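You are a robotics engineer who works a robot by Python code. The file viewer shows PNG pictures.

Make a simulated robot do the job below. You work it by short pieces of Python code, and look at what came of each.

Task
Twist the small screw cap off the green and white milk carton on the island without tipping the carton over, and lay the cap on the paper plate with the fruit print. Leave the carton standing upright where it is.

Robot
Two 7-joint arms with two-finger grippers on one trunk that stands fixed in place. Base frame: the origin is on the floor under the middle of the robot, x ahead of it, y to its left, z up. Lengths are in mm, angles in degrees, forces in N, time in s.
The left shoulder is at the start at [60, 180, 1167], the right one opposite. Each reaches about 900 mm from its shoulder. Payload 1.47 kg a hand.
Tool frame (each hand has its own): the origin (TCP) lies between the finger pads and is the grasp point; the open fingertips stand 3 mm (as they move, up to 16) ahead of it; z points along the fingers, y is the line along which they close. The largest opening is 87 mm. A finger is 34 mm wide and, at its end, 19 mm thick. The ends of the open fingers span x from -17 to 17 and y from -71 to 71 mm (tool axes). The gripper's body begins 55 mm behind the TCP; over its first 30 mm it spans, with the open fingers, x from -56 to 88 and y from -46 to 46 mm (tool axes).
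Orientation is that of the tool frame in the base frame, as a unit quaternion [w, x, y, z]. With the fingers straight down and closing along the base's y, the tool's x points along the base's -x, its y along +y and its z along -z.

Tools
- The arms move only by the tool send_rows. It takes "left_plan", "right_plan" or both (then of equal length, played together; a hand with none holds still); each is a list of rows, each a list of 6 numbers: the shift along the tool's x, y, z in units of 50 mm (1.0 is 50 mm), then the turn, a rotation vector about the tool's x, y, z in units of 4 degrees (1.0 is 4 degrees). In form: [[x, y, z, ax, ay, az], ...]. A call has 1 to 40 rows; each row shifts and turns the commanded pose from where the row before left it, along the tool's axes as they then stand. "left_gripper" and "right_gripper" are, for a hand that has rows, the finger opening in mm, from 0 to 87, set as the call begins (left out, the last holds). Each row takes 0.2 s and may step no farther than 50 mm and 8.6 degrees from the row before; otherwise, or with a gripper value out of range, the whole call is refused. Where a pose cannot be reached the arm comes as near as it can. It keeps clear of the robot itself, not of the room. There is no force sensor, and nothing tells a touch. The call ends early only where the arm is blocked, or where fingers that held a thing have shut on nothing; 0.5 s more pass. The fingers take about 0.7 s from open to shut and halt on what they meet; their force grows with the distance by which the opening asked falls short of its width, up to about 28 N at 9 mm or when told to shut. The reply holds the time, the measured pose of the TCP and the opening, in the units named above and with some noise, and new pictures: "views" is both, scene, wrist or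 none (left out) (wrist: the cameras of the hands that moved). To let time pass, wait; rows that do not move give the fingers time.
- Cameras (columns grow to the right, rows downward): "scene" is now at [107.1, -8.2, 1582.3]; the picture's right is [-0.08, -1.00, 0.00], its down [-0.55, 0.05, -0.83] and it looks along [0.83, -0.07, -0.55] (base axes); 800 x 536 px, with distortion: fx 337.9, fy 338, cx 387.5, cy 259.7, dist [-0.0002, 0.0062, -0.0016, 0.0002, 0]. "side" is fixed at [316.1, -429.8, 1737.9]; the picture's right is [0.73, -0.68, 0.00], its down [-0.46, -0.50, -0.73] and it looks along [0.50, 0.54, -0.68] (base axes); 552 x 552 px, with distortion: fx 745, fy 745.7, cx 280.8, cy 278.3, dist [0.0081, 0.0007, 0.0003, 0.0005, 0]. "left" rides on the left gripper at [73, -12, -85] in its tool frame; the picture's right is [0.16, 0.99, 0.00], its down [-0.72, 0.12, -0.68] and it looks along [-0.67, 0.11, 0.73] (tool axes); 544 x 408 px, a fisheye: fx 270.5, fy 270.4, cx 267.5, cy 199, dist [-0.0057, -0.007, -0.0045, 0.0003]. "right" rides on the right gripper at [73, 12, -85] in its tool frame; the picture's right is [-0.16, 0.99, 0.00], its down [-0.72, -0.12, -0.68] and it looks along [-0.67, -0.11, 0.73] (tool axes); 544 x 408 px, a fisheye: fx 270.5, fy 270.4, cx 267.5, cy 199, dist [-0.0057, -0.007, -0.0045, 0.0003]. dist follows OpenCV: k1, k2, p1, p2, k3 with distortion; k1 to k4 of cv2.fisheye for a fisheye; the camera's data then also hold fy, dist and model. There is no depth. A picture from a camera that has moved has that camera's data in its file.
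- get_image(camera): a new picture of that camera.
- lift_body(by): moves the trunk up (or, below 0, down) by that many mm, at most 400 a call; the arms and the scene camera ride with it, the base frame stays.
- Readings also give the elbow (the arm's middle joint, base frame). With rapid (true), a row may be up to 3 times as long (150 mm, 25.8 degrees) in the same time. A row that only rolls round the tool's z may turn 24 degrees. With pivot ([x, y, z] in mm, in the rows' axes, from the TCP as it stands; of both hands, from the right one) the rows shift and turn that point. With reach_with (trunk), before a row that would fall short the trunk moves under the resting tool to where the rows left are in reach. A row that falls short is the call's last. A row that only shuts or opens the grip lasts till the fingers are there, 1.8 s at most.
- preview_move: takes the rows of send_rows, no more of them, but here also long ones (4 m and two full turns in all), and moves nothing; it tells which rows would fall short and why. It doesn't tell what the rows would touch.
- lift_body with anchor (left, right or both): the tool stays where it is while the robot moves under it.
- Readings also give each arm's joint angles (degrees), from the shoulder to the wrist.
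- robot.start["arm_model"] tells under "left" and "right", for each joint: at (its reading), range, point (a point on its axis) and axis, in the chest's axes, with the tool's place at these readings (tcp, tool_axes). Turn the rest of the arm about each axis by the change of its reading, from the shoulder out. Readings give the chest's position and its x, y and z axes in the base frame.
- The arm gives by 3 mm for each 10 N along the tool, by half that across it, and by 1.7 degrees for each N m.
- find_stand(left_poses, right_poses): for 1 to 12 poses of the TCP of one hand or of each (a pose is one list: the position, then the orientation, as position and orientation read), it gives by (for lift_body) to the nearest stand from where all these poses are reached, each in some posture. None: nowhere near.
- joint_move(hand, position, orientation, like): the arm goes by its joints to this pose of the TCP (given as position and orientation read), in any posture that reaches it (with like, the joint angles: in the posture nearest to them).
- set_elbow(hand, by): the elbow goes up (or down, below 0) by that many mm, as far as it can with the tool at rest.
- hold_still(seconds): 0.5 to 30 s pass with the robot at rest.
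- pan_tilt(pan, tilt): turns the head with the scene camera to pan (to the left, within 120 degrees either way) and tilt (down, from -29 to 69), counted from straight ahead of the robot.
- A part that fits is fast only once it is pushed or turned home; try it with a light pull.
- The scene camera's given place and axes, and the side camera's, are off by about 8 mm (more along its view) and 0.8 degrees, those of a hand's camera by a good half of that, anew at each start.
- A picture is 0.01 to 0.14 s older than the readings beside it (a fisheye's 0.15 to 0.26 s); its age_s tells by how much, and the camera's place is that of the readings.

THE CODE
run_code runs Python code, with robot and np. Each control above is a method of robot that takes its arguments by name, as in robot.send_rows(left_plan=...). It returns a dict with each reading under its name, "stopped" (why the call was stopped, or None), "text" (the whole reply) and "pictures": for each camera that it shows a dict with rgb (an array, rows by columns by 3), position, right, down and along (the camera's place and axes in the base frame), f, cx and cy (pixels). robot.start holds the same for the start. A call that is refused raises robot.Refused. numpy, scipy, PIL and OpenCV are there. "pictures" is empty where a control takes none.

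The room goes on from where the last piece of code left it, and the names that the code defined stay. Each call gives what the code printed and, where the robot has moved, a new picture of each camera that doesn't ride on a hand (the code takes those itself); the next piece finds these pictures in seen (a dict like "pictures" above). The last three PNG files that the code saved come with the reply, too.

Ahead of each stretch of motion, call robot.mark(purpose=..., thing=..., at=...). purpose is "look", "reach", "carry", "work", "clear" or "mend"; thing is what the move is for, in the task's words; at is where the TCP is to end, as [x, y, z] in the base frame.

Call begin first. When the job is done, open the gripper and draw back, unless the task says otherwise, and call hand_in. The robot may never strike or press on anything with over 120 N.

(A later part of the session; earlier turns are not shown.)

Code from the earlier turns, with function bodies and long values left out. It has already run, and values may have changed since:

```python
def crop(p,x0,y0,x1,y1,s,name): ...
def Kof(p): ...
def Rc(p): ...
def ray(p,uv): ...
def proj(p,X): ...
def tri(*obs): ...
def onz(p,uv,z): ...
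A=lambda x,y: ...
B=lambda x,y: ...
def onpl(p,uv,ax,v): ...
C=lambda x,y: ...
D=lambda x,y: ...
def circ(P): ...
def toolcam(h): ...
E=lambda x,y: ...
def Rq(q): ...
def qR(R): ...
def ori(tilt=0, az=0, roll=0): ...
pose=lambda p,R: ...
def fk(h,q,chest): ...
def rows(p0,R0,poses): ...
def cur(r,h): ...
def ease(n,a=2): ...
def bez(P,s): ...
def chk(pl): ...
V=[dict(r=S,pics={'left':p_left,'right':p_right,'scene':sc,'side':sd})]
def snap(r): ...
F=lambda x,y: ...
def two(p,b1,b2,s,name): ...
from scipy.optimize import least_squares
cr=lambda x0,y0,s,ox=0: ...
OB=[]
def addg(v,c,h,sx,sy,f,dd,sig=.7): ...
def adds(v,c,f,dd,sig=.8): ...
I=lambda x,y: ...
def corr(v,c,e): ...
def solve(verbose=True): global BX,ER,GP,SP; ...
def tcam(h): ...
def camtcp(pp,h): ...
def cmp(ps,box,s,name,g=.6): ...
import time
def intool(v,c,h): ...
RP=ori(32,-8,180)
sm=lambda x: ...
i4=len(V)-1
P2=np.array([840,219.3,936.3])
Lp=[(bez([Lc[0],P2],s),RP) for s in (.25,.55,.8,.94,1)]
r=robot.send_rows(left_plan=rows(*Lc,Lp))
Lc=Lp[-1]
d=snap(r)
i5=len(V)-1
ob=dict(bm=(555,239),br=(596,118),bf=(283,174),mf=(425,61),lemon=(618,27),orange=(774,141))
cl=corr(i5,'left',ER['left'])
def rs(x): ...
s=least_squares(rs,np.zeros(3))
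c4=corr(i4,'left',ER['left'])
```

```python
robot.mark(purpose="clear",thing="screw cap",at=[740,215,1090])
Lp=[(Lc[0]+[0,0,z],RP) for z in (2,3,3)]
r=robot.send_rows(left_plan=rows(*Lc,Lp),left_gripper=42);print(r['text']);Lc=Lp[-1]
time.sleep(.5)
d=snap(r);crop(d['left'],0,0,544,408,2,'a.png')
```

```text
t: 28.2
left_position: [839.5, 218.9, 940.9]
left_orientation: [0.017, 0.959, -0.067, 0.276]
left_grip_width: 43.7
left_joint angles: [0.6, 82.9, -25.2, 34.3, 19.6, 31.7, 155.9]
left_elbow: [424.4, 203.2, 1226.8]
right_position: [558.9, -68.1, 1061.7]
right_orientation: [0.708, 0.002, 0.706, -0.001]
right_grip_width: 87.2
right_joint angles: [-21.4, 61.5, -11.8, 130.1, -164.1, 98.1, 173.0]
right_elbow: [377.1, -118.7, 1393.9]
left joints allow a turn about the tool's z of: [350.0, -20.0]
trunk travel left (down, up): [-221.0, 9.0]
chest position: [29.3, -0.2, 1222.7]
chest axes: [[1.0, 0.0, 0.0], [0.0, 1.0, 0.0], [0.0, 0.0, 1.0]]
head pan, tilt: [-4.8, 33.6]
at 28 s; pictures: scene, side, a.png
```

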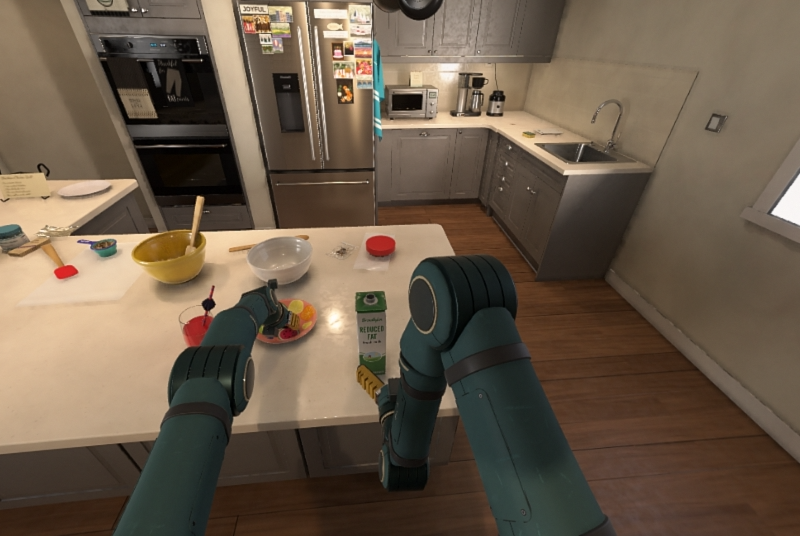

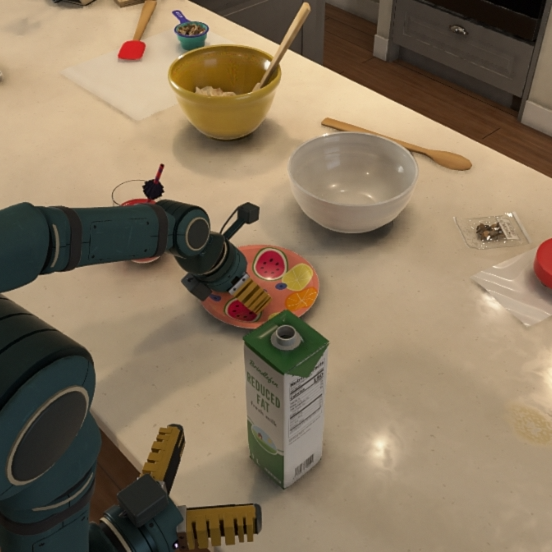

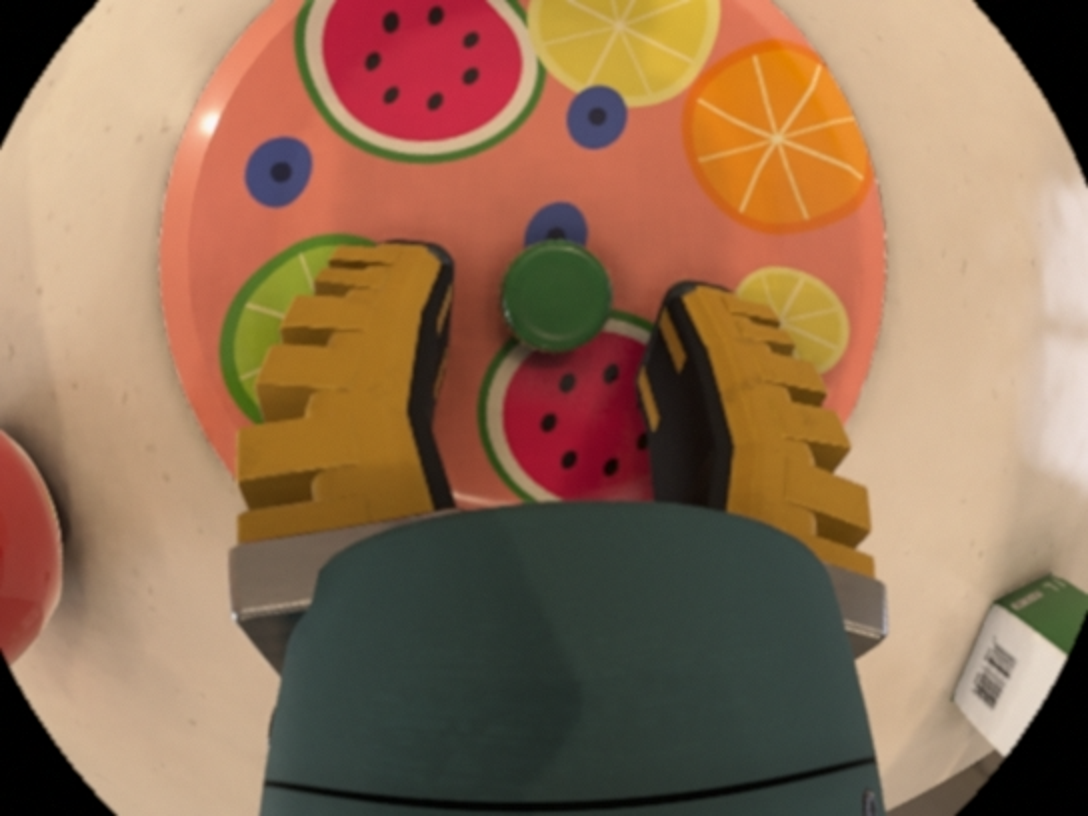

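```python
Lp=[(bez([Lc[0],Lc[0]+[-15,0,80],[740,215,1090]],s),RP) for s in ease(8,2)]
lp=rows(*Lc,Lp);t=robot.preview_move(left_plan=lp)['text'];print(chk(lp),t)
if 'every row' in t:
    r=robot.send_rows(left_plan=lp);print(r['text']);Lc=Lp[-1]
    time.sleep(.4);d=snap(r);cmp([V[1]['pics']['side'],d['side']],(170,220,350,500),3,'a.png',1)
```

```text
(8, np.float64(33.2), np.float64(0.0)) every row is in reach
t: 30.3
left_position: [741.1, 216.9, 1090.3]
left_orientation: [0.017, 0.959, -0.066, 0.276]
left_grip_width: 43.7
left_joint angles: [-11.6, 49.2, -24.7, 80.8, 15.3, 20.2, 153.9]
left_elbow: [355.4, 209.3, 1440.6]
right_position: [559.7, -68.4, 1061.2]
right_orientation: [0.708, 0.003, 0.707, -0.002]
right_grip_width: 87.2
right_joint angles: [-21.5, 61.3, -11.8, 130.2, -164.1, 98.0, 173.0]
right_elbow: [376.6, -120.6, 1396.5]
left joints allow a turn about the tool's z of: [360.0, -50.0]
trunk travel left (down, up): [-221.0, 9.0]
chest position: [30.7, -0.6, 1220.8]
chest axes: [[1.0, 0.0, -0.0002], [0.0, 1.0, -0.0003], [0.0002, 0.0003, 1.0]]
head pan, tilt: [-4.8, 33.6]
at 30 s; pictures: scene, side, a.png
```

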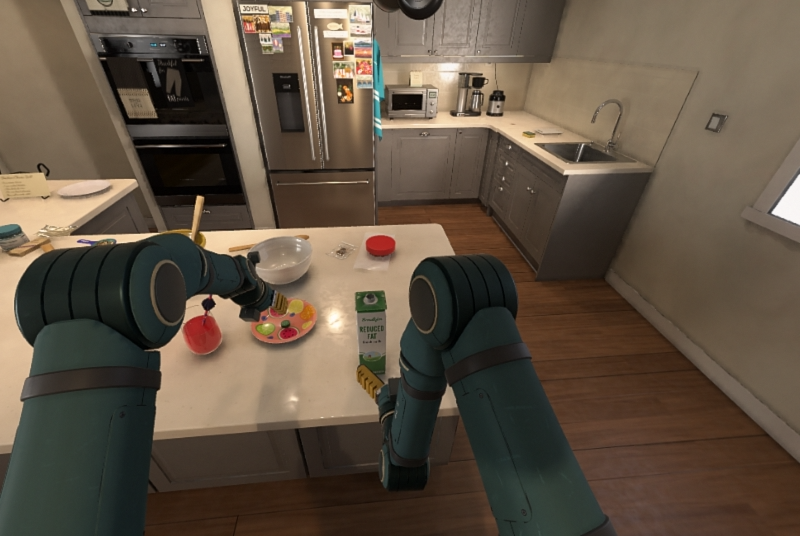

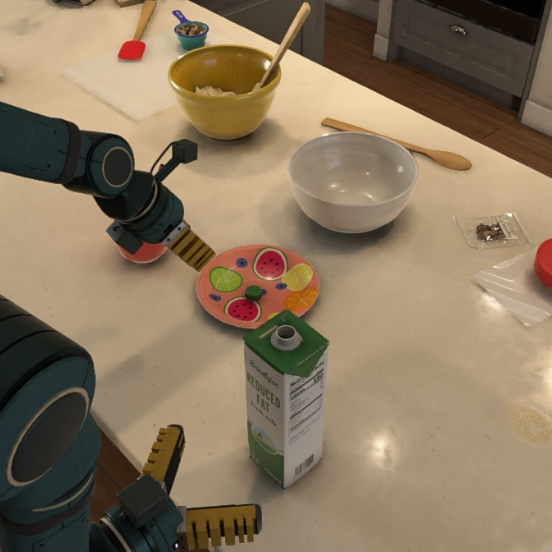

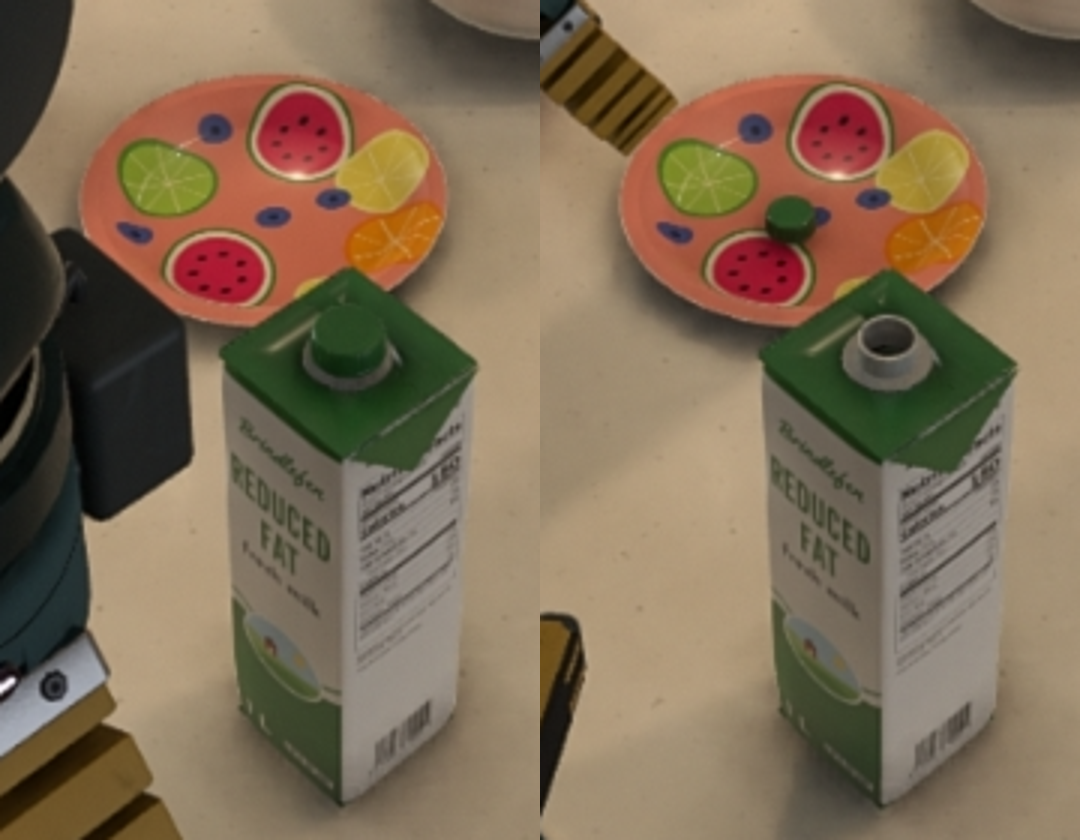

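Request:
hand_in()

```text
Handed in.
```

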